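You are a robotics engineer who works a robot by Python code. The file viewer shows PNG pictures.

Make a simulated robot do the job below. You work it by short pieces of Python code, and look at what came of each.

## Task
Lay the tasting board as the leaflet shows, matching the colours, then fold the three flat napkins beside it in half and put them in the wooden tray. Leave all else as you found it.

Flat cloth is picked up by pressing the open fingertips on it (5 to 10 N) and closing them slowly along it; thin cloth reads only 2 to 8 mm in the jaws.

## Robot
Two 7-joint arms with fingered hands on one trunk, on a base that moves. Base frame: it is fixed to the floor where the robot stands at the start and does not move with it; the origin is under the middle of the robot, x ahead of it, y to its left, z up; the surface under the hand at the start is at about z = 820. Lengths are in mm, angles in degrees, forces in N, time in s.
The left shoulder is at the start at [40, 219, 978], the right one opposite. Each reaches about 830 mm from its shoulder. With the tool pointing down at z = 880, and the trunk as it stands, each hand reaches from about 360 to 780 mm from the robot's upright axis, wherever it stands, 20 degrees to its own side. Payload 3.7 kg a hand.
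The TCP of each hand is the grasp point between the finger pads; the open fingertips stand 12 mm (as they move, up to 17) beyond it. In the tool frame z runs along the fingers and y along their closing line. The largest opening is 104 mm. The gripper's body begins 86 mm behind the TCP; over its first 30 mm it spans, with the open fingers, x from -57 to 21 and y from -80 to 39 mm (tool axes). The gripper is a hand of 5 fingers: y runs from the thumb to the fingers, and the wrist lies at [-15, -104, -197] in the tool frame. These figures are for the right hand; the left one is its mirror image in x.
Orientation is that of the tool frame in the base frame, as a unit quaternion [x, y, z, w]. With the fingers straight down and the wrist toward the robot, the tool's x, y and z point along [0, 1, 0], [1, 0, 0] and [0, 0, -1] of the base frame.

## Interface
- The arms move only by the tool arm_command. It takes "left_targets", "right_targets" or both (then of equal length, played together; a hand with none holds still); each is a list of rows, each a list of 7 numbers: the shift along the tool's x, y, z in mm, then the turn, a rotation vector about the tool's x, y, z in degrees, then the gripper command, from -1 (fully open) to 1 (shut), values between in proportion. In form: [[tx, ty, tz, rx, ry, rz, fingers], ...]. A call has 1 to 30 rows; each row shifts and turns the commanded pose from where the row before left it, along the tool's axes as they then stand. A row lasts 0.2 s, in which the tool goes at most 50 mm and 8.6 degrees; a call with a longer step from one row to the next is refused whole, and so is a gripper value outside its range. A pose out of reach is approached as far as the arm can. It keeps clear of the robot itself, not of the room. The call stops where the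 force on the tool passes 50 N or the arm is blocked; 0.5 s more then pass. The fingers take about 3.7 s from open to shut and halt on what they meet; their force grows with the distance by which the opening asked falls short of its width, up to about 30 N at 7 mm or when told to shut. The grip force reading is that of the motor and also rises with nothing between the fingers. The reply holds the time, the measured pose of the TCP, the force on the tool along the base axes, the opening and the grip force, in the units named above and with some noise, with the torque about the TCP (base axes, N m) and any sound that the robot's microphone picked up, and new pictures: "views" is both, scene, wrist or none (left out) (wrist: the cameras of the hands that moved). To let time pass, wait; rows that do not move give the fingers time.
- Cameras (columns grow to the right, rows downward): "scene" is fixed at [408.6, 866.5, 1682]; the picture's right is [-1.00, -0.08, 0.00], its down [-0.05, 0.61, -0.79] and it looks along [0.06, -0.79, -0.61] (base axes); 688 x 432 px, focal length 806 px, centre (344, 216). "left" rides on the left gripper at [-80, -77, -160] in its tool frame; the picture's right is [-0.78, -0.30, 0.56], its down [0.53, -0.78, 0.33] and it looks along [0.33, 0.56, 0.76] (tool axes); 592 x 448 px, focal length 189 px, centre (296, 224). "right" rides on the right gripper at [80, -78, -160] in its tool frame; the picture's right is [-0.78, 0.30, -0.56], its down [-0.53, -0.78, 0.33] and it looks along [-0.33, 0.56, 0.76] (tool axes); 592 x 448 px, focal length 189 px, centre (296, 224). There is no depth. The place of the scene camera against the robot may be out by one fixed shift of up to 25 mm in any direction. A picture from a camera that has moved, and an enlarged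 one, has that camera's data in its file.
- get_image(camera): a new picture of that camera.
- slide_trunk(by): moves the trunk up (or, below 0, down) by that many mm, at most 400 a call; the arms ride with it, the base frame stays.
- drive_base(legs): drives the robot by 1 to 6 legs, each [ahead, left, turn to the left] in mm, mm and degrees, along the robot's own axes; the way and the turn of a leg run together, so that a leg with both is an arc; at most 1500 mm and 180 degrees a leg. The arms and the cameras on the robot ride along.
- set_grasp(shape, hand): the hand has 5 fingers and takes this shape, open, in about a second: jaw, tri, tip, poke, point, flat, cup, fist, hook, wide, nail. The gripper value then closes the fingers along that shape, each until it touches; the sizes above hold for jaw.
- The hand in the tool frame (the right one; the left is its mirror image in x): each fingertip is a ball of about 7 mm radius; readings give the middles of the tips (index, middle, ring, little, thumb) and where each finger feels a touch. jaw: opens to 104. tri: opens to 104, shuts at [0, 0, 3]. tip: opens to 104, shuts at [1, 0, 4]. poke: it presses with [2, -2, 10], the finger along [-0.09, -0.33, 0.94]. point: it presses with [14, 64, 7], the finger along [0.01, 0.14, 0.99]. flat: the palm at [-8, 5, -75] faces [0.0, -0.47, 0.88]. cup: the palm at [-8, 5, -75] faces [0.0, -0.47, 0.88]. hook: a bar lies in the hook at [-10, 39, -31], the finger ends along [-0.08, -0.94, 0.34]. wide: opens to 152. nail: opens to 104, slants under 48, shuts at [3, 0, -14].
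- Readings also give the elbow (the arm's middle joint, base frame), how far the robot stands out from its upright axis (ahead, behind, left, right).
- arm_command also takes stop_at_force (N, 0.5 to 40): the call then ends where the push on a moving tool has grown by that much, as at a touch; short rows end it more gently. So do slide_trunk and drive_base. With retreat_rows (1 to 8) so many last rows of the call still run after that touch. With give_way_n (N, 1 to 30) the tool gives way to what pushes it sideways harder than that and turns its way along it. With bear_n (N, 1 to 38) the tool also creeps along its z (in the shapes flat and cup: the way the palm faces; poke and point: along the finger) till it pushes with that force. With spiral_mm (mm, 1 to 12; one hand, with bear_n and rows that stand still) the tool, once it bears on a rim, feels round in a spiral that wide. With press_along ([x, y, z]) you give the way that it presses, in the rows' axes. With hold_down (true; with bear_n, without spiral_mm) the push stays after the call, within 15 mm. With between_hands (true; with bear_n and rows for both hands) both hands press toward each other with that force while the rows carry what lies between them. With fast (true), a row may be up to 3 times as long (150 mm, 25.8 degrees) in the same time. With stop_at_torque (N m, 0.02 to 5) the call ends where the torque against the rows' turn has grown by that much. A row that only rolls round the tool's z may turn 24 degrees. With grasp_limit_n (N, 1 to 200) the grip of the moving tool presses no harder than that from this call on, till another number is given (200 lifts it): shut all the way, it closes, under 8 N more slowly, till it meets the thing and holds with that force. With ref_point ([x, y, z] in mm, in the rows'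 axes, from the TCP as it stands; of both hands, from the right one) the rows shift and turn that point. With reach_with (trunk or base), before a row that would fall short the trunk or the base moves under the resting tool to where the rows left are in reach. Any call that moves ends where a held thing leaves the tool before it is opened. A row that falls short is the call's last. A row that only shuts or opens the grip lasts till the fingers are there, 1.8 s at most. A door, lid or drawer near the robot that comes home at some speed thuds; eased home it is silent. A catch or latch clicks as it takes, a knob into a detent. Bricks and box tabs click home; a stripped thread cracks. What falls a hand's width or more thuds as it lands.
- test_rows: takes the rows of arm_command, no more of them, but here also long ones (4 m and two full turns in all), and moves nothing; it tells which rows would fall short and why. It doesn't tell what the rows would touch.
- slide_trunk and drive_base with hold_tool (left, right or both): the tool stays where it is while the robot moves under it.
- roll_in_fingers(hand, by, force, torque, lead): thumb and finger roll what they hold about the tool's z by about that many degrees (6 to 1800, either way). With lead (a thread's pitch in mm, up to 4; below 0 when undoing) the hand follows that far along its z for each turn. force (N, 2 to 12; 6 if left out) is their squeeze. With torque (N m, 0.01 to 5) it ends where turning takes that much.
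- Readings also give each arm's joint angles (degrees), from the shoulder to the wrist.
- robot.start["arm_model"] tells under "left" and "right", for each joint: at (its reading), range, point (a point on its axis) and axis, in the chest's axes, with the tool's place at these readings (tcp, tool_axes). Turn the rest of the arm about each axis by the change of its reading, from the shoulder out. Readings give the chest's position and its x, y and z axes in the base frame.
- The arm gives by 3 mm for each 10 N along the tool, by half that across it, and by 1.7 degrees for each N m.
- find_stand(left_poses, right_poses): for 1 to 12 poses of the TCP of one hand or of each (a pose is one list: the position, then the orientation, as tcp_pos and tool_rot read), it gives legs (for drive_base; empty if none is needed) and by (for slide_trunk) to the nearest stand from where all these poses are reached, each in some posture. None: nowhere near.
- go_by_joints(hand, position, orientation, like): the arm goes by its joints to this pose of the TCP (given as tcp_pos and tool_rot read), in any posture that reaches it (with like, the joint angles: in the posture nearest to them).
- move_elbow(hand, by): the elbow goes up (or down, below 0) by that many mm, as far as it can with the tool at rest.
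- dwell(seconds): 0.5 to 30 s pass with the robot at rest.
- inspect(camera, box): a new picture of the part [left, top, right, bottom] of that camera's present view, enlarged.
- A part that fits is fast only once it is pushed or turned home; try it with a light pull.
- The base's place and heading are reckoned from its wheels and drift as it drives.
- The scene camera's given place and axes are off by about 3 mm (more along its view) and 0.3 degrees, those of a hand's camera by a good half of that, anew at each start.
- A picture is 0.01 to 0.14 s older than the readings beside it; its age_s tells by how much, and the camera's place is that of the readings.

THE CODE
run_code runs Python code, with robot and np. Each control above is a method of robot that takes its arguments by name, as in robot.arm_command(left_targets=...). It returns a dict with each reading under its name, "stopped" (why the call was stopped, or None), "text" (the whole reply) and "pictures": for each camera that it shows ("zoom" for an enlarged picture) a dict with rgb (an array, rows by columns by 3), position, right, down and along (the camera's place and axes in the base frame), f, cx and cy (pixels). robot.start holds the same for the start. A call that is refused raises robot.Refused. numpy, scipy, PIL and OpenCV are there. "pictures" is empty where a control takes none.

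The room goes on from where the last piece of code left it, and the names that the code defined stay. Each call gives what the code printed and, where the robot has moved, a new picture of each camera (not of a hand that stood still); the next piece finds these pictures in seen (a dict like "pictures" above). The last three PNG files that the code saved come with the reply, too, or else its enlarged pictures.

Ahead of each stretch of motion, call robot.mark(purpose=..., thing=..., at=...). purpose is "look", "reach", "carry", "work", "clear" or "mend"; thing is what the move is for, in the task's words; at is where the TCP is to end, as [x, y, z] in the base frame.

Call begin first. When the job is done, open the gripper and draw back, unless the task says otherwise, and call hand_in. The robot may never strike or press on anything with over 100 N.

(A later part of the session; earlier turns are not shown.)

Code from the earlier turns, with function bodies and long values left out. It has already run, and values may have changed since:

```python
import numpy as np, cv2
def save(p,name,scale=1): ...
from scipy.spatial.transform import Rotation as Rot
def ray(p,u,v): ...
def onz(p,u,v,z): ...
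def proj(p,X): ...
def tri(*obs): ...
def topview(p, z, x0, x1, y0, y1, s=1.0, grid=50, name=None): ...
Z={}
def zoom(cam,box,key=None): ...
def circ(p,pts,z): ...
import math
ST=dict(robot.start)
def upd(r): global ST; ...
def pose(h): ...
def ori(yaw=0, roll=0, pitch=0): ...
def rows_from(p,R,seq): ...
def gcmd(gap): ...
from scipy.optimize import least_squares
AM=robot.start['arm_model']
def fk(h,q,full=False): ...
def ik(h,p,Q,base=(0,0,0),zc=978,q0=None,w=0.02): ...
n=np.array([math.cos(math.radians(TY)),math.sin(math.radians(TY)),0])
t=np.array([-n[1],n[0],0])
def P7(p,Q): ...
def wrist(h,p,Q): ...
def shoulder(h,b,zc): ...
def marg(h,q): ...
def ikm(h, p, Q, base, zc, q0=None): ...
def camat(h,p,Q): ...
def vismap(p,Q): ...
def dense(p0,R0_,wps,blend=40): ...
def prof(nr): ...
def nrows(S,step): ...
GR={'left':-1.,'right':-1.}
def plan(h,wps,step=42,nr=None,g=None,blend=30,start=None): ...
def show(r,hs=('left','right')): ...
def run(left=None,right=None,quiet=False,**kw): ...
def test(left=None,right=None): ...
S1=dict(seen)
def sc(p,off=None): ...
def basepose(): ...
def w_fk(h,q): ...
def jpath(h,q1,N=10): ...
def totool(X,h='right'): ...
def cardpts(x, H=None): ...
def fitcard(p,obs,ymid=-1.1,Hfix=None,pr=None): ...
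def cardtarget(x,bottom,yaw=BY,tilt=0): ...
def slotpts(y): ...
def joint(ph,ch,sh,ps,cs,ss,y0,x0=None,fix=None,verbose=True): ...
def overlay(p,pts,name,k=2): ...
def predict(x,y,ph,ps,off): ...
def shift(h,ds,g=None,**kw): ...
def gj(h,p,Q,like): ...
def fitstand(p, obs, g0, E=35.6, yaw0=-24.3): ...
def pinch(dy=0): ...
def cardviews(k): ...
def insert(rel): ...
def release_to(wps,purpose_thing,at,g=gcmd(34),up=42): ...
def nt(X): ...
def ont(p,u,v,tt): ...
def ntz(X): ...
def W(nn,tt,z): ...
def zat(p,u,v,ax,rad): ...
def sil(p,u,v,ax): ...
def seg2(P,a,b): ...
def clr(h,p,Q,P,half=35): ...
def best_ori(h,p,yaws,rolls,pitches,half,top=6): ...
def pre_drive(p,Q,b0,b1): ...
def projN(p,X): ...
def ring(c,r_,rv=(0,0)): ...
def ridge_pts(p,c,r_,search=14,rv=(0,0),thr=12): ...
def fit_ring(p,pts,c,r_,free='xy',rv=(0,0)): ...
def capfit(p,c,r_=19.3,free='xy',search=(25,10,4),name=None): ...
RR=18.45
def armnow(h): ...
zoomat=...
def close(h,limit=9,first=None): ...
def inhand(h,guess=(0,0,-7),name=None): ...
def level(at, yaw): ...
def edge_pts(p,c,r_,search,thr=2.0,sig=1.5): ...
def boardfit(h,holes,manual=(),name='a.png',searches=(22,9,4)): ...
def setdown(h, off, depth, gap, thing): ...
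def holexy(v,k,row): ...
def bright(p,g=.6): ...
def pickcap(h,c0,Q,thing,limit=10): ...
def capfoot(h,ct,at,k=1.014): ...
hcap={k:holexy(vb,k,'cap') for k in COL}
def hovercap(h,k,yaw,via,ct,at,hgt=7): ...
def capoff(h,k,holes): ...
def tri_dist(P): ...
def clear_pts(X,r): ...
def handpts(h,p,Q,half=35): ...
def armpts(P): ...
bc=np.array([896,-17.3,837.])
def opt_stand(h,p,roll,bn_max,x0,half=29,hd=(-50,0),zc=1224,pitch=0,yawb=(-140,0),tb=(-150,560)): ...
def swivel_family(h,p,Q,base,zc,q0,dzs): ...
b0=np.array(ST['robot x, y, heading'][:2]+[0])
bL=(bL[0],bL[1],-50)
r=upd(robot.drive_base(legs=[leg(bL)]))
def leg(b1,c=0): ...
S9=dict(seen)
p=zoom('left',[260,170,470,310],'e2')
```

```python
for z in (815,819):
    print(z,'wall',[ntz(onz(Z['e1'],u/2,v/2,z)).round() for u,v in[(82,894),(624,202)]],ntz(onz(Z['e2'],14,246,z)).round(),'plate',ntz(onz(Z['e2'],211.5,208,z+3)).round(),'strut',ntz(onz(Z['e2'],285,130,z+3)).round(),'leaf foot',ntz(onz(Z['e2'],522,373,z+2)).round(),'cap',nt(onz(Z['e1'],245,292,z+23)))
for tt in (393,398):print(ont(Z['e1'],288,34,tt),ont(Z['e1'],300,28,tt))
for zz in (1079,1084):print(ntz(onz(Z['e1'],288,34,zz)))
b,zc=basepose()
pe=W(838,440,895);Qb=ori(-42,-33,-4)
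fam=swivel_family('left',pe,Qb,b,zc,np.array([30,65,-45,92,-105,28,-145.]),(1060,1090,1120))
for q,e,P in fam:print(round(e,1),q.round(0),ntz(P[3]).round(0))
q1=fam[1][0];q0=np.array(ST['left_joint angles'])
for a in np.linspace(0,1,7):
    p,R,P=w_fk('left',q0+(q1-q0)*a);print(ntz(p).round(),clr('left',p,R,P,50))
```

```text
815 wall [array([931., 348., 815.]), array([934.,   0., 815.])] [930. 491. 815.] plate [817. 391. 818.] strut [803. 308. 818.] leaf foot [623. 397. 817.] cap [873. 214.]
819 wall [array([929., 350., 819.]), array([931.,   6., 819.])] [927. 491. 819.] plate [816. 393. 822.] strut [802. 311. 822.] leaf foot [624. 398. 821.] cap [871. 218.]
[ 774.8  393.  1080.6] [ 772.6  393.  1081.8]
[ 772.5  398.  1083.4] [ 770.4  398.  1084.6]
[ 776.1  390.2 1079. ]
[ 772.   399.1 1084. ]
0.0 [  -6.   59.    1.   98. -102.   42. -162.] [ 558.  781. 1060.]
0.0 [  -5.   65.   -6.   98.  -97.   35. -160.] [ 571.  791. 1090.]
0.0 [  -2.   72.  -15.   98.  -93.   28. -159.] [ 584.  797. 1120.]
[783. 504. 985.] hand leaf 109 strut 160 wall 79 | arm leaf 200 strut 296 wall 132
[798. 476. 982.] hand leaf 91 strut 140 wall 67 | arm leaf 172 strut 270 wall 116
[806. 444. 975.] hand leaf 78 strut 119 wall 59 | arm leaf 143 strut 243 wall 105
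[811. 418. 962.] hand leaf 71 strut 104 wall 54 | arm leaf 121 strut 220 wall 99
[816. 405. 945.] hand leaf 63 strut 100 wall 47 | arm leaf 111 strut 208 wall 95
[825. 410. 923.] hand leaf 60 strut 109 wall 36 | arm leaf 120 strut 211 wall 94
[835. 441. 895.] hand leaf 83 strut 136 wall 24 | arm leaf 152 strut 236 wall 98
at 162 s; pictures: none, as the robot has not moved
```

```python
LEAF=dict(t0=-27,t1=395,wall=930)
def clear_pts(X,r):
    T=X@t;N=X@n-15*np.clip((T+27)/422,0,1);Zz=X[:,2];P=np.c_[N,Zz]
    d1=np.hypot(seg2(P,(611,817),(757,1081)),np.maximum(0,np.maximum(LEAF['t0']-T,T-LEAF['t1'])))-2
    td=tri_dist(P);d2=np.minimum(np.hypot(td,np.maximum(0,np.abs(T-LEAF['t0']-83)-4)),np.hypot(td,np.maximum(0,np.abs(T-LEAF['t1']+88)-4)))
    return dict(leaf=np.min(d1-r),strut=np.min(d2-r),wall=np.min(LEAF['wall']-X@n-r))
bc=W(872,217,837)
def opt_here(h,p,roll,x0,half=29,pitch=0,base=None,zc=None,yawb=(-200,0),pr=True):
    rg=np.array(AM[h]['range']);b,z_=basepose();b=base or b;zc=zc or z_
    Rb=Rot.from_euler('z',b[2],degrees=True);o=np.array([b[0],b[1],zc])
    def parts(v):
        tc,A,P=fk(h,v[:7],True);return Rb.apply(tc)+o,Rb*Rot.from_matrix(A),Rb.apply(P)+o,ori(v[7],roll,pitch)
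    def f(v):
        tc,Rr,P,Q=parts(v);a=clear_pts(*handpts(h,p,Q,half));b_=clear_pts(*armpts(P))
        c=np.array([a['leaf']-5,a['strut']-5,a['wall'],b_['leaf']-10,b_['strut']-10,b_['wall']-3])
        mid=rg.mean(1);hw=(rg[:,1]-rg[:,0])/2
        return np.r_[3*(tc-p),900*(Rr.inv()*Q).as_rotvec(),3*np.exp(-c/12),3*((v[:7]-mid)/hw)**6]
    lo=np.r_[rg[:,0],yawb[0]];hi=np.r_[rg[:,1],yawb[1]]
    s=least_squares(f,np.clip(x0,lo+1,hi-1),bounds=(lo,hi),max_nfev=150);v=s.x;tc,Rr,P,Q=parts(v)
    X,r_=handpts(h,p,Q,half)
    if pr:print('roll',roll,pitch,'err',np.linalg.norm(tc-p).round(1),'q',v[:7].round(0),'yaw',v[7].round(0),'wr',ntz(P[5]).round(0),'elb',ntz(P[3]).round(0),clr(h,p,Q,P,half),'low',round(np.min(X[6:,2]-r_[6:])))
    return v
for zc_ in (1226,1170):
    print(zc_)
    for roll in (-33,-45,-50):opt_here('left',bc,roll,np.r_[57,35,-74,59,-105,23,-135,-38],pitch=-4,zc=zc_)
    for roll in (15,30,40,50):opt_here('left',bc,roll,np.r_[57,35,-74,59,70,-60,0,-140],pitch=-4,zc=zc_)
```

```text
1226
roll -33 -4 err 0.1 q [  51.   43.  -69.   70. -119.   23. -130.] yaw -42.0 wr [821. 374. 988.] elb [ 672.  612. 1076.] hand leaf 30 strut 35 wall -2 | arm leaf 10 strut 34 wall 55 low 843
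roll -45 -4 err 0.0 q [  49.   44.  -72.   70. -119.   11. -118.] yaw -36.0 wr [814. 394. 960.] elb [ 668.  623. 1072.] hand leaf 40 strut 32 wall -0 | arm leaf 24 strut 41 wall 62 low 829
roll -50 -4 err 0.0 q [  39.   42.  -57.   71. -124.   13. -117.] yaw -32.0 wr [804. 399. 947.] elb [ 646.  628. 1040.] hand leaf 41 strut 28 wall 0 | arm leaf 25 strut 41 wall 72 low 823
roll 15 -4 err 0.2 q [ 60.  34. -69.  53. 104. -47. -78.] yaw -122.0 wr [ 874.  340. 1024.] elb [ 686.  554. 1095.] hand leaf 40 strut 18 wall 15 | arm leaf 0 strut 68 wall 2 low 873
roll 30 -4 err 46.8 q [ 60.  33. -78.  77.  26. -44.  17.] yaw -88.0 wr [ 757.  269. 1033.] elb [ 685.  547. 1093.] hand leaf -15 strut -9 wall 28 | arm leaf -45 strut -30 wall 119 low 868
roll 40 -4 err 0.0 q [  49.   38.  -58.   61.  110.  -42. -117.] yaw -142.0 wr [854. 378. 992.] elb [ 667.  592. 1062.] hand leaf 75 strut 35 wall 26 | arm leaf 24 strut 62 wall 22 low 862
roll 50 -4 err 78.1 q [ 60.  32. -80.  76.  29. -33. -14.] yaw -113.0 wr [ 751.  266. 1024.] elb [ 683.  544. 1091.] hand leaf 15 strut -34 wall 41 | arm leaf -45 strut -35 wall 125 low 854
1170
roll -33 -4 err 0.0 q [  52.   46.  -64.   79. -123.   32. -124.] yaw -41.0 wr [818. 373. 988.] elb [ 677.  626. 1034.] hand leaf 29 strut 34 wall -0 | arm leaf 13 strut 31 wall 58 low 843
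roll -45 -4 err 0.0 q [  46.   47.  -60.   80. -127.   23. -112.] yaw -34.0 wr [809. 393. 960.] elb [ 664.  641. 1017.] hand leaf 38 strut 30 wall 0 | arm leaf 26 strut 38 wall 67 low 829
roll -50 -4 err 0.0 q [  36.   44.  -46.   81. -132.   24. -112.] yaw -31.0 wr [801. 398. 947.] elb [642. 642. 984.] hand leaf 39 strut 27 wall 1 | arm leaf 27 strut 38 wall 75 low 823
roll 15 -4 err 0.1 q [ 60.  37. -61.  62.  93. -53. -66.] yaw -120.0 wr [ 870.  340. 1024.] elb [ 690.  570. 1047.] hand leaf 37 strut 14 wall 18 | arm leaf 9 strut 66 wall 6 low 873
roll 30 -4 err 0.0 q [ 58.  42. -64.  68. 101. -45. -88.] yaw -134.0 wr [ 857.  360. 1009.] elb [ 687.  596. 1046.] hand leaf 57 strut 43 wall 31 | arm leaf 21 strut 60 wall 19 low 868
roll 40 -4 err 0.0 q [  51.   42.  -55.   70.  101.  -43. -103.] yaw -140.0 wr [850. 377. 992.] elb [ 674.  610. 1023.] hand leaf 72 strut 32 wall 27 | arm leaf 30 strut 58 wall 26 low 862
roll 50 -4 err 0.0 q [  41.   40.  -42.   71.  102.  -46. -121.] yaw -146.0 wr [848. 395. 970.] elb [654. 614. 990.] hand leaf 78 strut 21 wall 24 | arm leaf 43 strut 63 wall 28 low 854
at 162 s; pictures: none, as the robot has not moved
```

```python
b,zc=basepose()
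v=opt_here('left',bc+[0,0,-3],38,np.r_[49,38,-58,61,110,-42,-117,-142],pitch=-2)
Qb=ori(round(v[7]),38,-2);qf=v[:7]
print('path');qq=qf
for nn,tt,zz in [(872,217,834),(872,217,858),(868,260,862),(862,320,868),(850,390,880),(835,450,895),(815,500,915)]:
    q,e,P=swivel_family('left',W(nn,tt,zz),Qb,b,zc,qq,(1065+(zz-835)*.4,))[0];qq=q;print((nn,tt,zz),round(e,1),q.round(0),ntz(P[3]).round(0),clr('left',W(nn,tt,zz),Qb,P,29))
    if tt==450:q450=q
q0=np.array(ST['left_joint angles'])
for nm,q1 in(('450',q450),('500',qq)):
  print(nm)
  for a in np.linspace(0,1,9):
    p,R,P=w_fk('left',q0+(q1-q0)*a);X,r_=handpts('left',p,R,50);print(ntz(p).round(),clr('left',p,R,P,50),'low',round(np.min(X[:,2]-r_)))
```

```text
roll 38 -2 err 0.0 q [  52.   39.  -65.   61.  111.  -40. -114.] yaw -142.0 wr [854. 371. 996.] elb [ 675.  589. 1075.] hand leaf 74 strut 36 wall 27 | arm leaf 19 strut 59 wall 22 low 862
path
(872, 217, 834) 0.0 [  50.   38.  -59.   61.  106.  -42. -113.] [ 669.  588. 1065.] hand leaf 74 strut 36 wall 27 | arm leaf 19 strut 59 wall 22
(872, 217, 858) 0.0 [  51.   40.  -59.   64.  104.  -43. -108.] [ 674.  596. 1074.] hand leaf 62 strut 43 wall 27 | arm leaf 13 strut 65 wall 22
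(868, 260, 862) 0.0 [  47.   46.  -56.   72.  105.  -44. -108.] [ 667.  637. 1076.] hand leaf 56 strut 24 wall 31 | arm leaf 36 strut 89 wall 26
(862, 320, 868) 0.0 [  38.   54.  -47.   79.  107.  -46. -111.] [ 649.  687. 1078.] hand leaf 56 strut 19 wall 37 | arm leaf 62 strut 135 wall 32
(850, 390, 880) 0.0 [  22.   61.  -30.   86.  109.  -51. -114.] [ 618.  740. 1083.] hand leaf 61 strut 54 wall 49 | arm leaf 109 strut 195 wall 44
(835, 450, 895) 0.0 [   2.   65.   -8.   91.  111.  -56. -117.] [ 585.  780. 1089.] hand leaf 78 strut 103 wall 64 | arm leaf 159 strut 249 wall 59
(815, 500, 915) 0.0 [ -18.   65.   14.   96.  113.  -61. -119.] [ 550.  810. 1097.] hand leaf 96 strut 149 wall 84 | arm leaf 204 strut 296 wall 79
450
[783. 504. 985.] hand leaf 102 strut 156 wall 74 | arm leaf 199 strut 298 wall 127 low 971
[ 799.  428. 1047.] hand leaf 45 strut 130 wall 51 | arm leaf 180 strut 282 wall 111 low 1030
[ 838.  387. 1110.] hand leaf 30 strut 124 wall 12 | arm leaf 161 strut 264 wall 98 low 1063
[ 897.  383. 1145.] hand leaf 100 strut 183 wall -35 | arm leaf 143 strut 247 wall 87 low 1074
[ 954.  408. 1132.] hand leaf 108 strut 198 wall -73 | arm leaf 129 strut 233 wall 78 low 1056
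[ 985.  441. 1071.] hand leaf 109 strut 191 wall -80 | arm leaf 121 strut 224 wall 70 low 992
[969. 463. 987.] hand leaf 108 strut 170 wall -65 | arm leaf 122 strut 223 wall 65 low 921
[910. 465. 917.] hand leaf 98 strut 123 wall -22 | arm leaf 134 strut 230 wall 62 low 873
[832. 451. 895.] hand leaf 71 strut 84 wall 54 | arm leaf 159 strut 249 wall 62 low 880
500
[783. 504. 985.] hand leaf 102 strut 156 wall 74 | arm leaf 199 strut 298 wall 127 low 971
[ 797.  425. 1052.] hand leaf 42 strut 127 wall 53 | arm leaf 179 strut 280 wall 113 low 1036
[ 834.  382. 1118.] hand leaf 36 strut 125 wall 16 | arm leaf 158 strut 261 wall 102 low 1071
[ 892.  380. 1154.] hand leaf 98 strut 180 wall -29 | arm leaf 141 strut 245 wall 93 low 1082
[ 948.  410. 1138.] hand leaf 104 strut 195 wall -67 | arm leaf 129 strut 233 wall 87 low 1062
[ 975.  451. 1073.] hand leaf 108 strut 191 wall -70 | arm leaf 127 strut 230 wall 81 low 994
[954. 484. 989.] hand leaf 112 strut 179 wall -50 | arm leaf 138 strut 239 wall 78 low 925
[890. 499. 926.] hand leaf 107 strut 147 wall -3 | arm leaf 164 strut 261 wall 77 low 882
[812. 501. 915.] hand leaf 75 strut 132 wall 74 | arm leaf 205 strut 297 wall 83 low 900
at 162 s; pictures: none, as the robot has not moved
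```

```python
q1=qq.copy();q0=np.array(ST['left_joint angles'])
q1,e,P=swivel_family('left',W(828,470,903),Qb,b,zc,q450,(1085,))[0];print(q1)
cpos=np.array(ST['chest position']);cA=np.array(ST['chest axes']).T
def seg_eval(qa,qb,N=8):
    out=[];pa=w_fk('left',qa)[0];pb=w_fk('left',qb)[0]
    for a in np.linspace(0,1,N+1):
        p,R,P=w_fk('left',qa+(qb-qa)*a);X,r_=handpts('left',p,R,50);c1=clear_pts(X,r_);c2=clear_pts(*armpts(P))
        L=(X-cpos)@cA;dch=np.min(np.linalg.norm(np.maximum(np.abs(L-[0,0,100])-[120,170,330],0),axis=1)-r_)
        s=np.clip((p-pa)@(pb-pa)/((pb-pa)@(pb-pa)+1e-9),0,1);dev=np.linalg.norm(p-pa-s*(pb-pa))
        out.append([min(c1.values()),min(c2.values()),np.min(X[:,2]-r_)-818,dch,dev,min(pa[2],pb[2])-p[2]])
    return np.array(out)
rg=np.array(AM['left']['range'])
def f(qm):
    E=np.r_[seg_eval(q0,qm,6),seg_eval(qm,q1,6)]
    return np.r_[np.maximum(0,62-E[:,:3]).ravel(),np.maximum(0,80-E[:,3]),np.maximum(0,E[:,4]-150),np.maximum(0,E[:,5]-25),.1*(qm-(q0+q1)/2)]
s=least_squares(f,np.clip((q0+q1)/2+[0,20,0,20,0,0,0],rg[:,0]+9,rg[:,1]-9),bounds=(rg[:,0]+8,rg[:,1]-8),max_nfev=40);qm=s.x;print(qm.round(),s.cost)
pm,Qm,Pm=w_fk('left',qm);print(ntz(pm),ntz(Pm[3]))
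print(seg_eval(q0,qm,10).round());print(seg_eval(qm,q1,10).round())
```

```text
[  -5.5   63.9    1.9   93.4  110.   -59.2 -117.4]
[  20.  119.  -55.  136.   68.  -40. -116.] 37.28220779051163
[742.2 623.4 967.1] [ 528.3  817.7 1361.8]
[[  74.  127.  153.  262.    0.  -17.]
 [  73.  138.  177.  272.   44.  -45.]
 [  59.  150.  201.  271.   78.  -76.]
 [  63.  161.  212.  277.  102. -103.]
 [  62.  172.  218.  290.  115. -120.]
 [  62.  182.  217.  283.  116. -124.]
 [  58.  192.  197.  276.  106. -114.]
 [  68.  202.  171.  267.   91.  -91.]
 [  97.  212.  144.  255.   71.  -60.]
 [ 112.  221.  115.  241.   41.  -28.]
 [ 145.  225.   94.  225.    0.    0.]]
[[145. 225.  94. 225.   0. -64.]
 [126. 201.  85. 235.   5. -55.]
 [110. 180.  76. 245.   7. -47.]
 [ 96. 161.  70. 256.   8. -39.]
 [ 85. 146.  65. 268.   8. -32.]
 [ 76. 131.  62. 277.   8. -26.]
 [ 66. 115.  61. 288.   9. -21.]
 [ 61. 100.  62. 299.  10. -16.]
 [ 61.  87.  64. 308.   9. -11.]
 [ 60.  76.  67. 316.   6.  -6.]
 [ 61.  70.  70. 324.   0.   0.]]
at 162 s; pictures: none, as the robot has not moved
```

```python
r=upd(robot.set_grasp(shape='tip',hand='left'));print(r['left_finger_gap'],r['left_fingertips'])
gj('left',pm,Qm,qm)
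qn=np.array(ST['left_joint angles']);E=seg_eval(qn,q1,10);print(E.min(0).round())
if np.abs(qn-qm).max()<15 and E[:,:3].min()>40:
    gj('left',W(828,470,903),Qb,q1);armnow('left')
```

```text
91.1 [[-1.3, 57.5, 2.2], [8.9, -2.8, -43.1], [25.7, -7.9, -55.0], [36.1, -8.9, -61.9], [0.0, -60.3, 0.8]]
t 168.7 stopped None
left [875.6 414.4 966.9] ypr [152.   -0.6  53.4] F [-0.2, 0.4, 0.0] gap 91.1 gf 0.1 q [19.1, 119.8, -54.7, 135.8, 68.3, -39.3, -115.4] elb [717.0, 653.2, 1366.0]
base [330.7, 334.4, -50.6] chest [327.1, 336.2, 1226.0]
[ 60.  70.  60. 225.   0. -64.]
t 171.2 stopped None
left [920.4 244.4 903.2] ypr [-141.7   37.9   -2.2] F [-0.2, 0.2, -0.3] gap 91.1 gf 0.0 q [-3.9, 65.3, -0.6, 92.3, 112.1, -58.3, -118.3] elb [751.2, 619.1, 1092.3]
base [330.6, 334.4, -50.6] chest [327.7, 335.8, 1225.3]
clear: hand leaf 76 strut 106 wall 60 | arm leaf 178 strut 269 wall 65 elbow ntz [ 571.  791. 1091.]
at 171 s; pictures: scene, left
```

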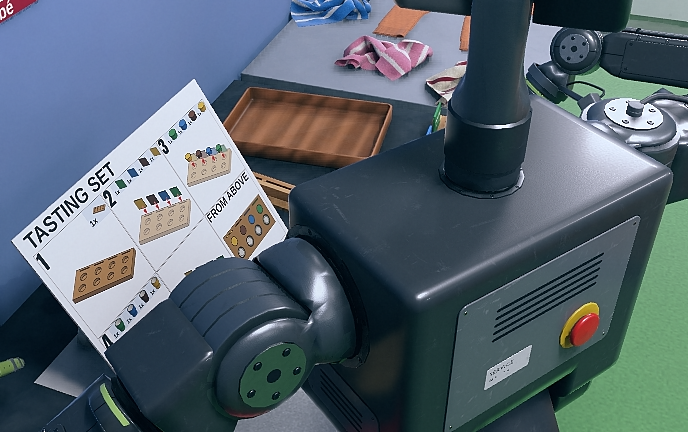

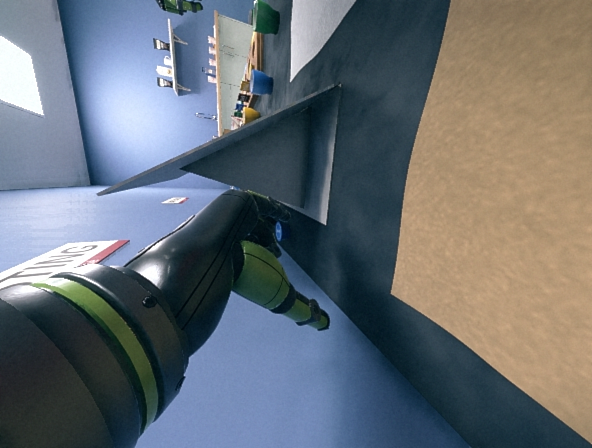

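```python
S10=dict(seen)
p=zoom('left',[245,190,344,265],'e3');save(bright(p,.65),'a.png',2)
P_=S10['left']
print('wall',[ntz(onz(P_,u,v,817)).round() for u,v in[(470,447),(380,352),(290,257)]],'plate',ntz(onz(P_,326,225,820)).round(),'foot',ntz(onz(P_,340,84,819)).round(),'top',ont(P_,98,195,395).round(),'strut top',ont(P_,181,169,308).round())
print(tri((P_,98,195),(Z['e1'],288,34)),ntz(tri((P_,98,195),(Z['e1'],288,34))[0]))
c,_,_=capfit(Z['e3'],W(872,217,841),RR,'xy',search=(25,12,5))
```

```text
wall [array([932., 594., 817.]), array([933., 511., 817.]), array([936., 223., 817.])] plate [816. 382. 820.] foot [622. 387. 819.] top [ 772.  395. 1082.] strut top [ 741.  308. 1024.]
(array([ 847.6,  187. , 1082.1]), [0.9896627131200885, 0.9896627131200709]) [ 772.4  396.  1082.1]
ring [897.2  -1.8 841. ] 18.45 [0 0] n 37 err 2.08 nt [868. 226.]
at 173 s; pictures: a.png
```

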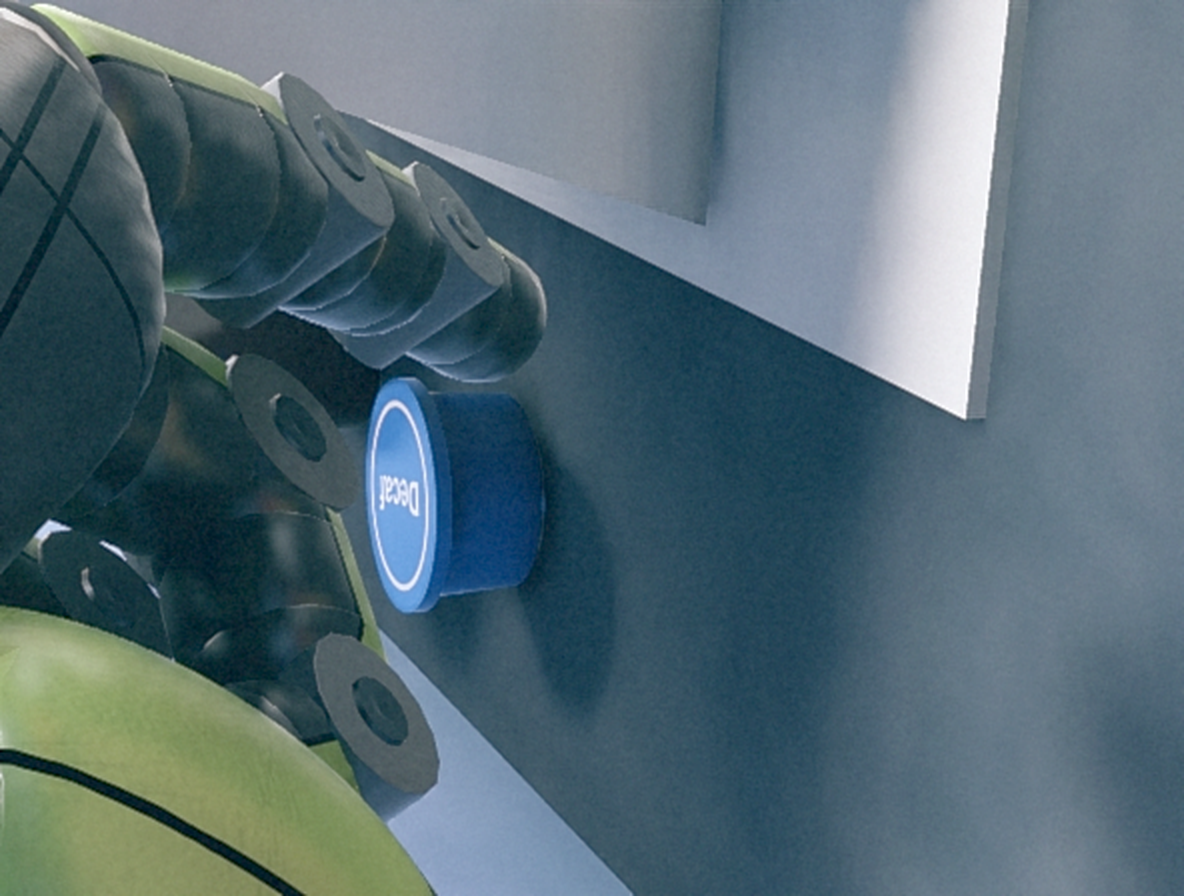

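```python
c,_,_=capfit(Z['e3'],onz(Z['e3'],200,247,841),RR,'xyz',search=(12,6,3))
s=plan('left',[(W(852,390,882),Qb),(W(866,310,868),Qb)],g=gcmd(62),step=28,blend=10)
s2=plan('left',[(W(872,230,858),Qb),(W(872,217,835),Qb)],g=gcmd(62),step=25,start=(s[-1][0],Qb))
if 'every row' in test(left=s+s2)['text']:
    r=run(left=s);armnow('left');print(r['left_fingertips'])
    p=zoomat('left',c,50,'e4');c,_,_=capfit(p,c,RR,'xyz',name='a.png')
```

```text
ring [895.8 -12.9 846. ] 18.45 [0 0] n 80 err 0.15 nt [870. 215.]
TEST every row is in reach
left fingertips at the last pose, as now bent (base frame): [[852.0, -46.0, 834.0], [888.0, 9.0, 877.0], [897.0, 6.0, 893.0], [901.0, 3.0, 905.0], [946.0, 24.0, 832.0]]
t 178.0 stopped None
left [915.4  80.3 868. ] ypr [-141.9   38.    -1.9] F [-0.4, 0.5, -0.6] gap 60.6 gf 0.0 q [29.8, 43.4, -24.9, 76.5, 90.5, -58.8, -108.6] elb [770.0, 475.9, 1030.0]
base [330.7, 334.4, -50.6] chest [327.8, 334.7, 1225.2]
left joints allow a turn about the tool's z of: [200.0, -110.0]
clear: hand leaf 55 strut 20 wall 33 | arm leaf 59 strut 129 wall 28 elbow ntz [ 625.  656. 1029.]
[[-0.5, 38.1, 3.7], [9.5, -3.5, -46.7], [25.5, -7.0, -54.6], [36.3, -7.6, -61.6], [0.2, -39.9, 3.2]]
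ring [895.6  -7.8 848.3] 18.45 [0 0] n 53 err 0.12 nt [868. 220.]
at 178 s; pictures: scene, left, a.png
```

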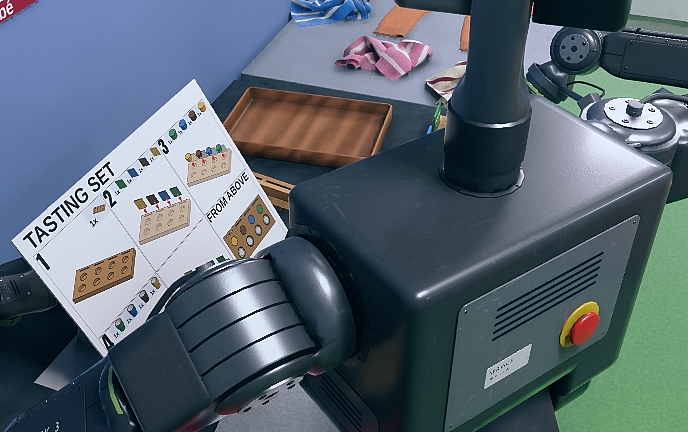

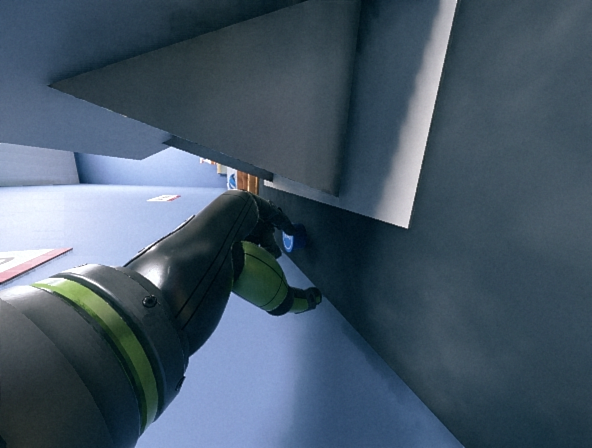

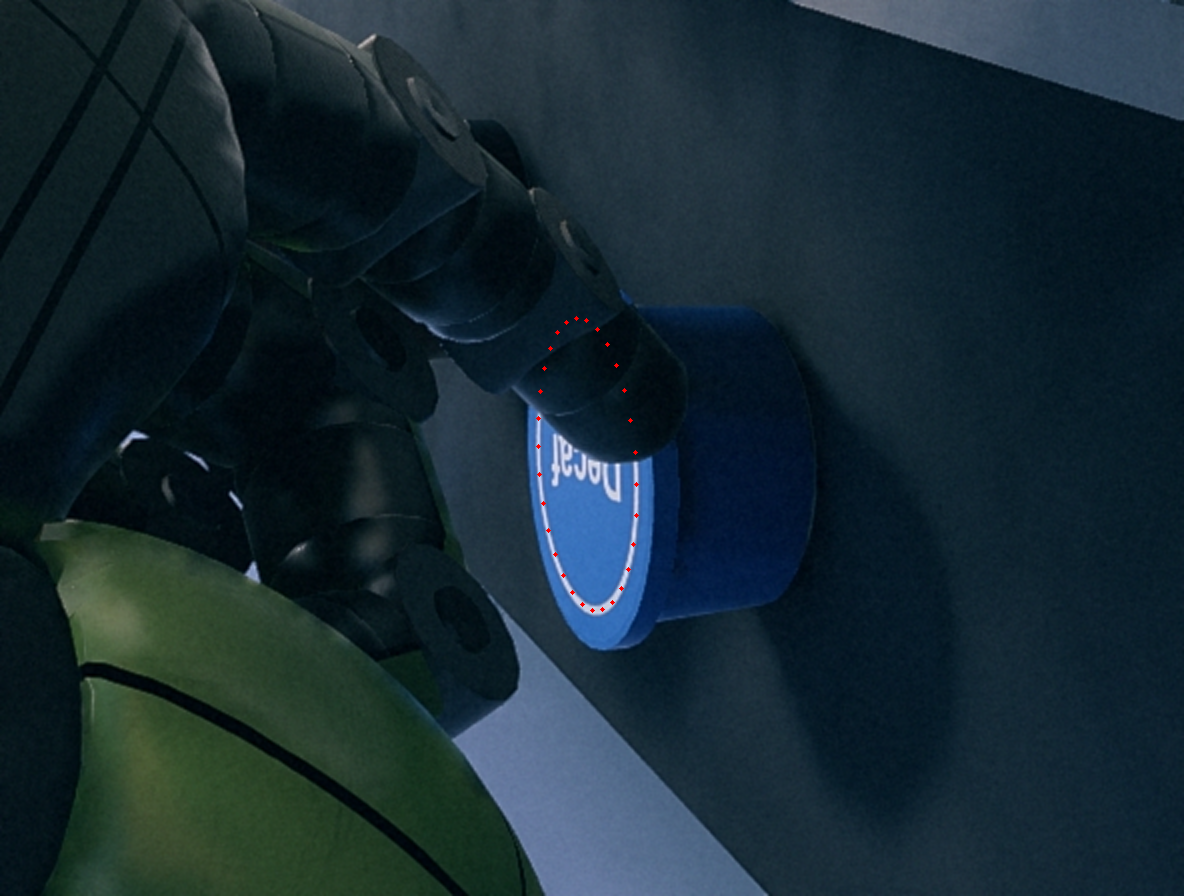

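```python
b,zc=basepose();qn=np.array(ST['left_joint angles'])
ph=W(868,222,866)
for ez in (1010,1030,1060):
    q,e,P=swivel_family('left',ph,Qb,b,zc,qn,(ez,))[0];print(q.round(),ntz(P[3]).round(),clr('left',ph,Qb,P,31))
s=plan('left',[(ph,Qb)],step=22)
r=run(left=s,stop_at_force=4);armnow('left')
p=zoomat('left',c,50,'e5');c,_,_=capfit(p,c,RR,'xyz',name='a.png');print(totool(c,'left'))
```

```text
[  37.   28.  -23.   68.   76.  -62. -106.] [ 630.  569. 1010.] hand leaf 55 strut 41 wall 29 | arm leaf 5 strut 66 wall 26
[  40.   34.  -34.   68.   85.  -55. -104.] [ 646.  587. 1030.] hand leaf 55 strut 41 wall 29 | arm leaf 9 strut 66 wall 26
[  47.   39.  -50.   68.   97.  -47. -104.] [ 665.  601. 1060.] hand leaf 55 strut 41 wall 29 | arm leaf 12 strut 66 wall 26
t 182.1 stopped None
left [895.   -6.2 865.6] ypr [-142.5   37.9   -1.8] F [-0.2, 0.2, -0.2] gap 60.6 gf 0.0 q [40.0, 32.0, -31.0, 66.6, 83.0, -57.5, -105.9] elb [765.0, 399.1, 1027.0]
base [330.7, 334.4, -50.6] chest [327.4, 334.0, 1225.0]
left joints allow a turn about the tool's z of: [190.0, -100.0]
clear: hand leaf 55 strut 41 wall 30 | arm leaf 8 strut 67 wall 25 elbow ntz [ 640.  580. 1026.]
ring [896.3 -12.  846.7] 18.45 [0 0] n 90 err 0.09 nt [870. 216.]
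[-7.4  1.9 18.3]
at 182 s; pictures: scene, left, a.png
```

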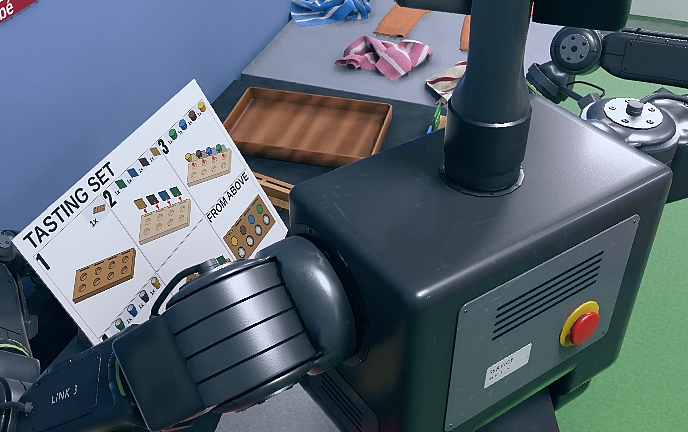

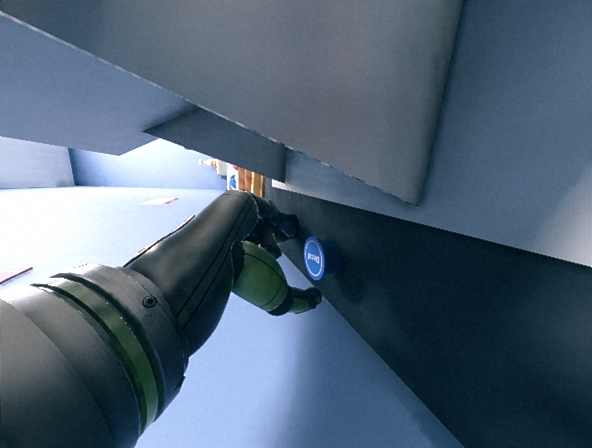

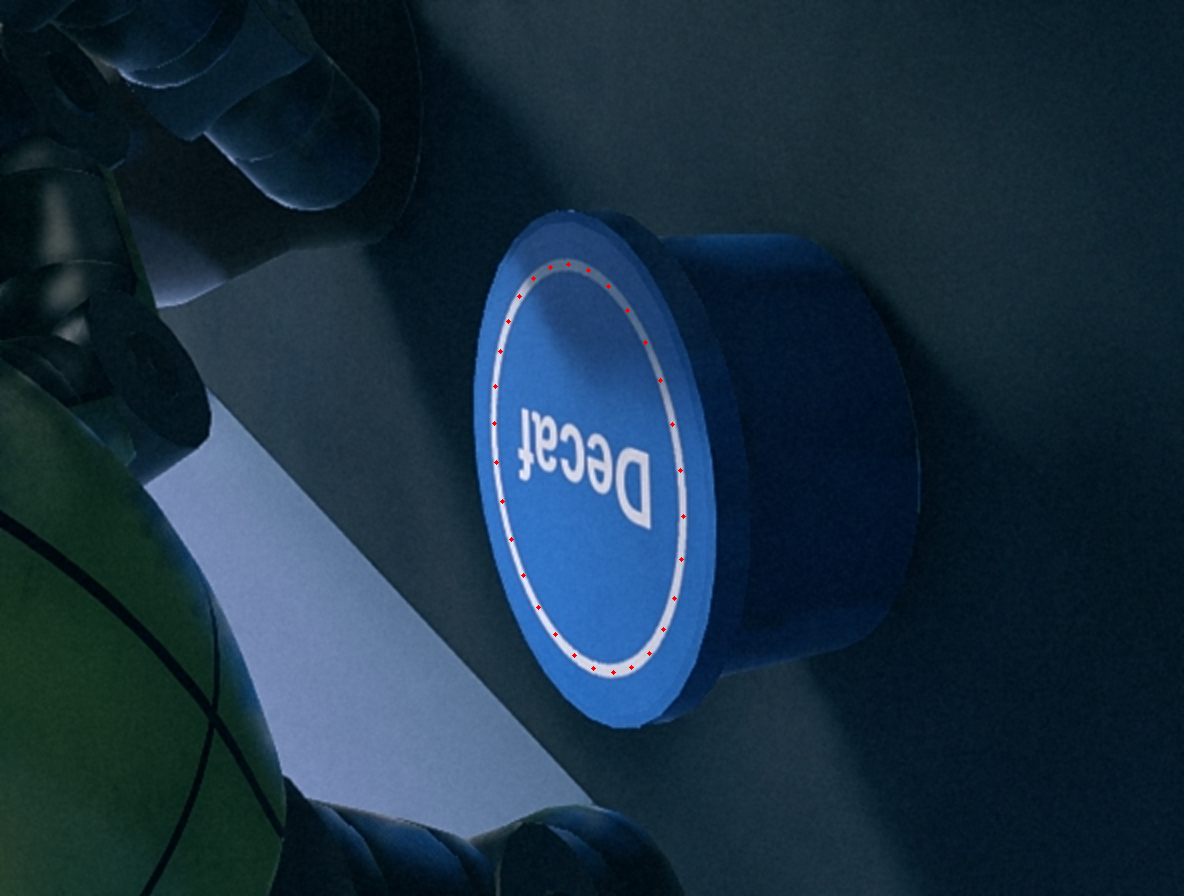

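```python
p_,R_=pose('left');print('index proj',proj(Z['e5'],p_+R_.apply(ST['left_fingertips'][0])),'seen about (158,73)')
tgt=c+[0,0,-9.3]-Qb.apply([0,-0.7,3.4]);print(tgt,ntz(tgt))
r=run(left=plan('left',[(np.r_[tgt[:2],tgt[2]+14],Qb),(tgt,Qb)],nr=4,blend=5),stop_at_force=3);armnow('left')
p=zoomat('left',c,50,'e6');c2,_,_=capfit(p,c,RR,'xyz',name='a.png');print(totool(c2,'left'))
```

```text
index proj [160.1  70.6] seen about (158,73)
[894.6 -10.7 840.1] [868.  216.7 840.1]
t 183.5 stopped None
left [894.9 -10.5 840.3] ypr [-141.9   38.1   -2.2] F [-0.5, 0.2, -0.4] gap 60.6 gf 0.0 q [39.2, 29.7, -30.7, 62.2, 83.5, -55.4, -110.0] elb [756.9, 391.0, 1019.0]
base [330.7, 334.4, -50.6] chest [327.4, 334.1, 1225.0]
left joints allow a turn about the tool's z of: [190.0, -90.0]
clear: hand leaf 68 strut 34 wall 30 | arm leaf 11 strut 58 wall 26 elbow ntz [ 634.  571. 1018.]
ring [896.2 -11.7 847. ] 18.45 [0 0] n 90 err 0.14 nt [870. 216.]
[ 5.5 -0.1 -4.2]
at 184 s; pictures: scene, left, a.png
```

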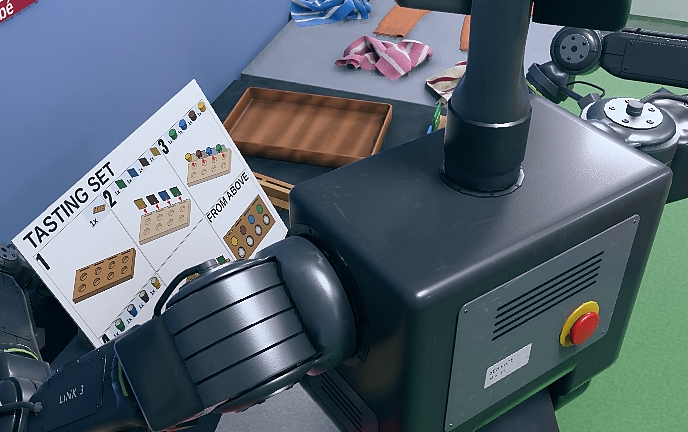

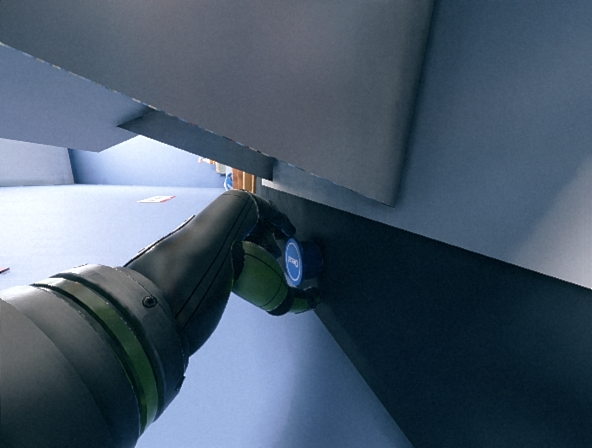

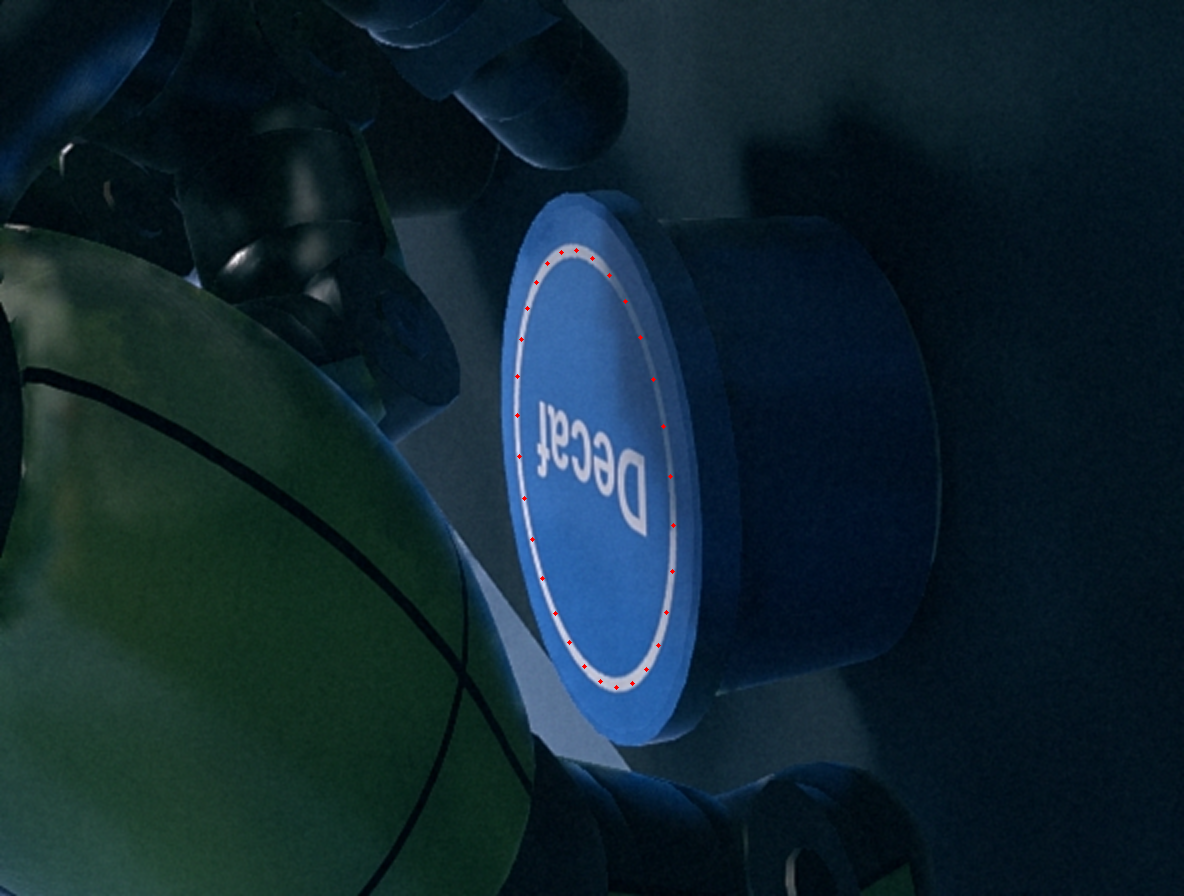

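```python
def inhand2(h,ct0,at0,name=None):
    p_,R_=pose(h);c=p_+R_.apply(ct0);p=zoomat(h,c,key='ih')
    nz=-R_.apply(at0);rv=np.degrees([-math.asin(nz[1]),math.atan2(nz[0],nz[2])])
    for i,se in enumerate((30,20,10,4,3)):
        pts=ridge_pts(p,c,RR,se,rv,thr=8);c,_,rv,e=fit_ring(p,pts,c,RR,'xyzt',rv)
    nz=Rot.from_rotvec(np.radians([rv[0],rv[1],0])).apply([0,0,1])
    ct=R_.inv().apply(c-p_);at=R_.inv().apply(-nz)
    print('in hand: top',ct.round(1),'axis',np.round(at,3).tolist(),'world tilt',np.round(rv,1),'n',len(pts),'err',round(e,2))
    if name:overlay(p,ring(c,RR,rv)[::3],name)
    return ct,at
ct=totool(c2,'left');at=pose('left')[1].inv().apply([0,0,-1])
r=close('left',10)
ct,at=inhand2('left',ct,at,'a.png')
```

```text
t 185.6 stopped None
left [895.  -10.4 840.6] ypr [-141.8   38.2   -2. ] F [-0.6, 0.3, -0.3] gap 37.4 gf 4.4 q [39.3, 29.7, -30.7, 62.3, 83.4, -55.4, -110.0] elb [758.1, 392.1, 1019.9]
base [330.7, 334.4, -50.6] chest [327.4, 334.1, 1225.0]
left_mean force: [-0.57, 0.21, -0.34]|left_touch: [[1.0, 20.3, 2.6], -, -, -, [0.3, -22.0, 0.3]]|right_mean force: [-0.04, -0.01, -0.12]|left joints allow a turn about the tool's z of: [190.0, -90.0]
[[-0.1, 23.7, 3.6], [8.9, -3.4, -55.0], [23.5, -6.9, -61.6], [36.0, -8.8, -68.0], [-0.7, -27.8, 2.8]]
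in hand: top [ 7.9  2.  -3.5] axis [-0.684, -0.039, 0.728] world tilt [4.4 2.4] n 90 err 0.05
at 186 s; pictures: scene, left, a.png
```

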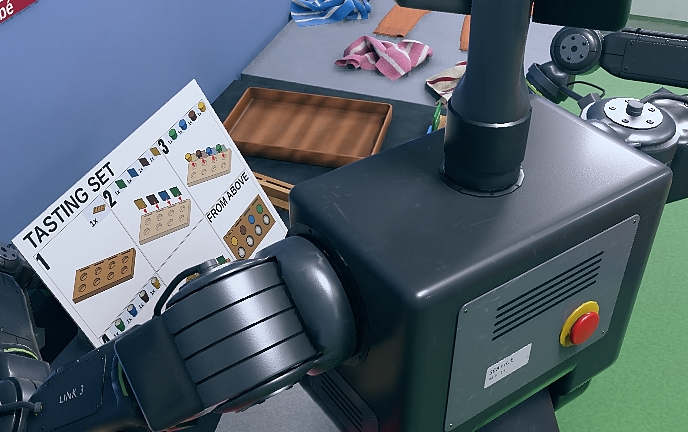

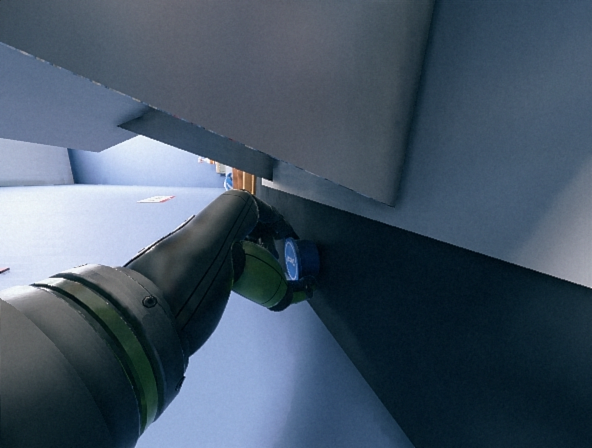

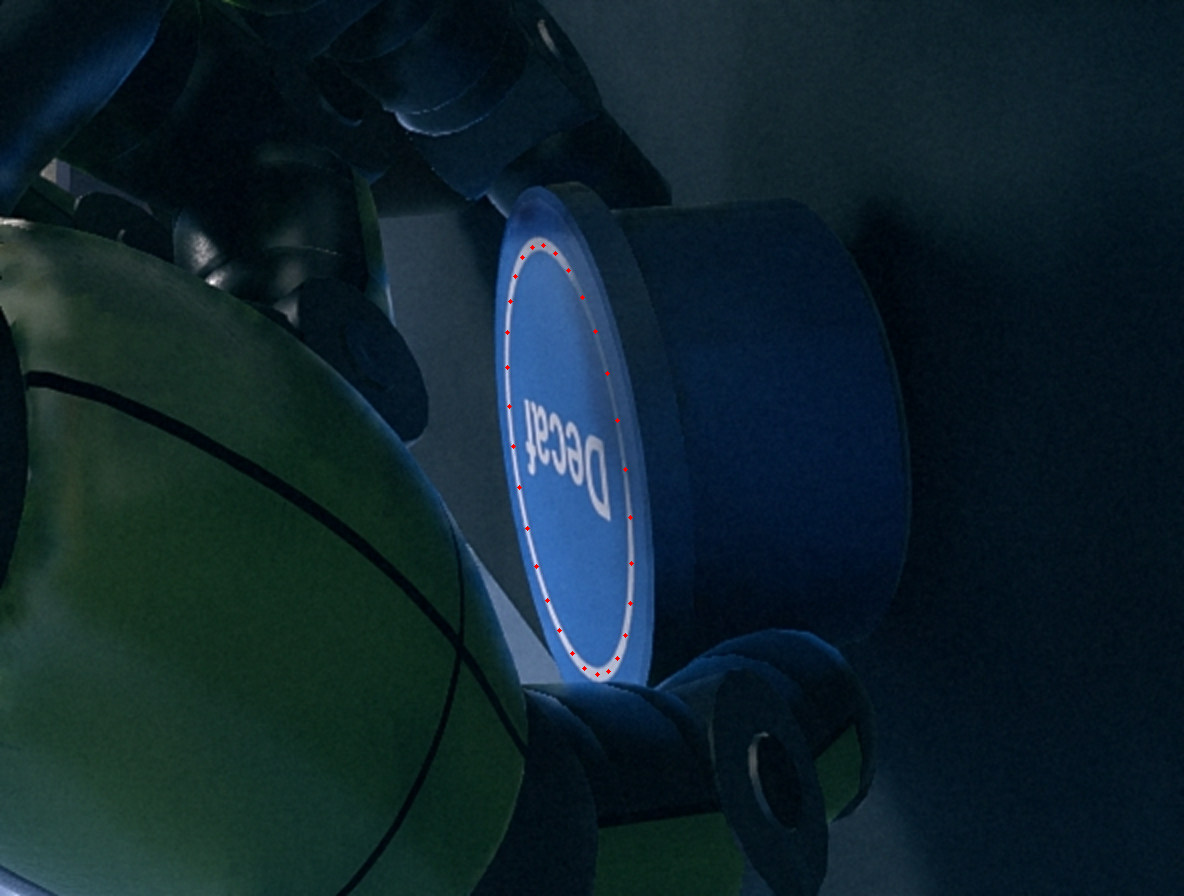

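```python
robot.mark(purpose='carry',thing='blue capsule',at=list(map(float,hcap['blue']+[0,0,17])))
p_,R_=pose('left')
s=plan('left',[(p_+[0,0,12],Qb),(W(866,300,862),Qb),(W(852,390,880),Qb),(W(815,490,920),Qb)],step=24,blend=8)
if 'every row' in test(left=s)['text']:
    r=run(left=s);armnow('left')
    ct,at=inhand2('left',ct,at,'a.png')
```

```text
TEST every row is in reach
left fingertips at the last pose, as now bent (base frame): [[895.0, 251.0, 917.0], [902.0, 292.0, 968.0], [909.0, 288.0, 983.0], [913.0, 284.0, 995.0], [936.0, 282.0, 917.0]]
t 189.2 stopped None
left [913.5 268.  919.6] ypr [-141.9   38.1   -2.2] F [-0.6, 0.4, -0.6] gap 37.4 gf 4.4 q [-15.4, 67.8, 10.1, 96.1, 115.4, -58.4, -119.2] elb [741.9, 640.9, 1108.1]
base [330.7, 334.4, -50.6] chest [327.4, 335.9, 1225.3]
left_touch: [[1.5, 19.6, 2.4], -, -, -, [-0.4, -21.9, 0.0]]|left joints allow a turn about the tool's z of: [130.0, -140.0]
clear: hand leaf 92 strut 149 wall 89 | arm leaf 197 strut 290 wall 78 elbow ntz [ 556.  810. 1107.]
in hand: top [ 7.9  2.  -3.5] axis [-0.688, -0.04, 0.724] world tilt [4.7 2.7] n 90 err 0.07
at 189 s; pictures: scene, left, a.png
```

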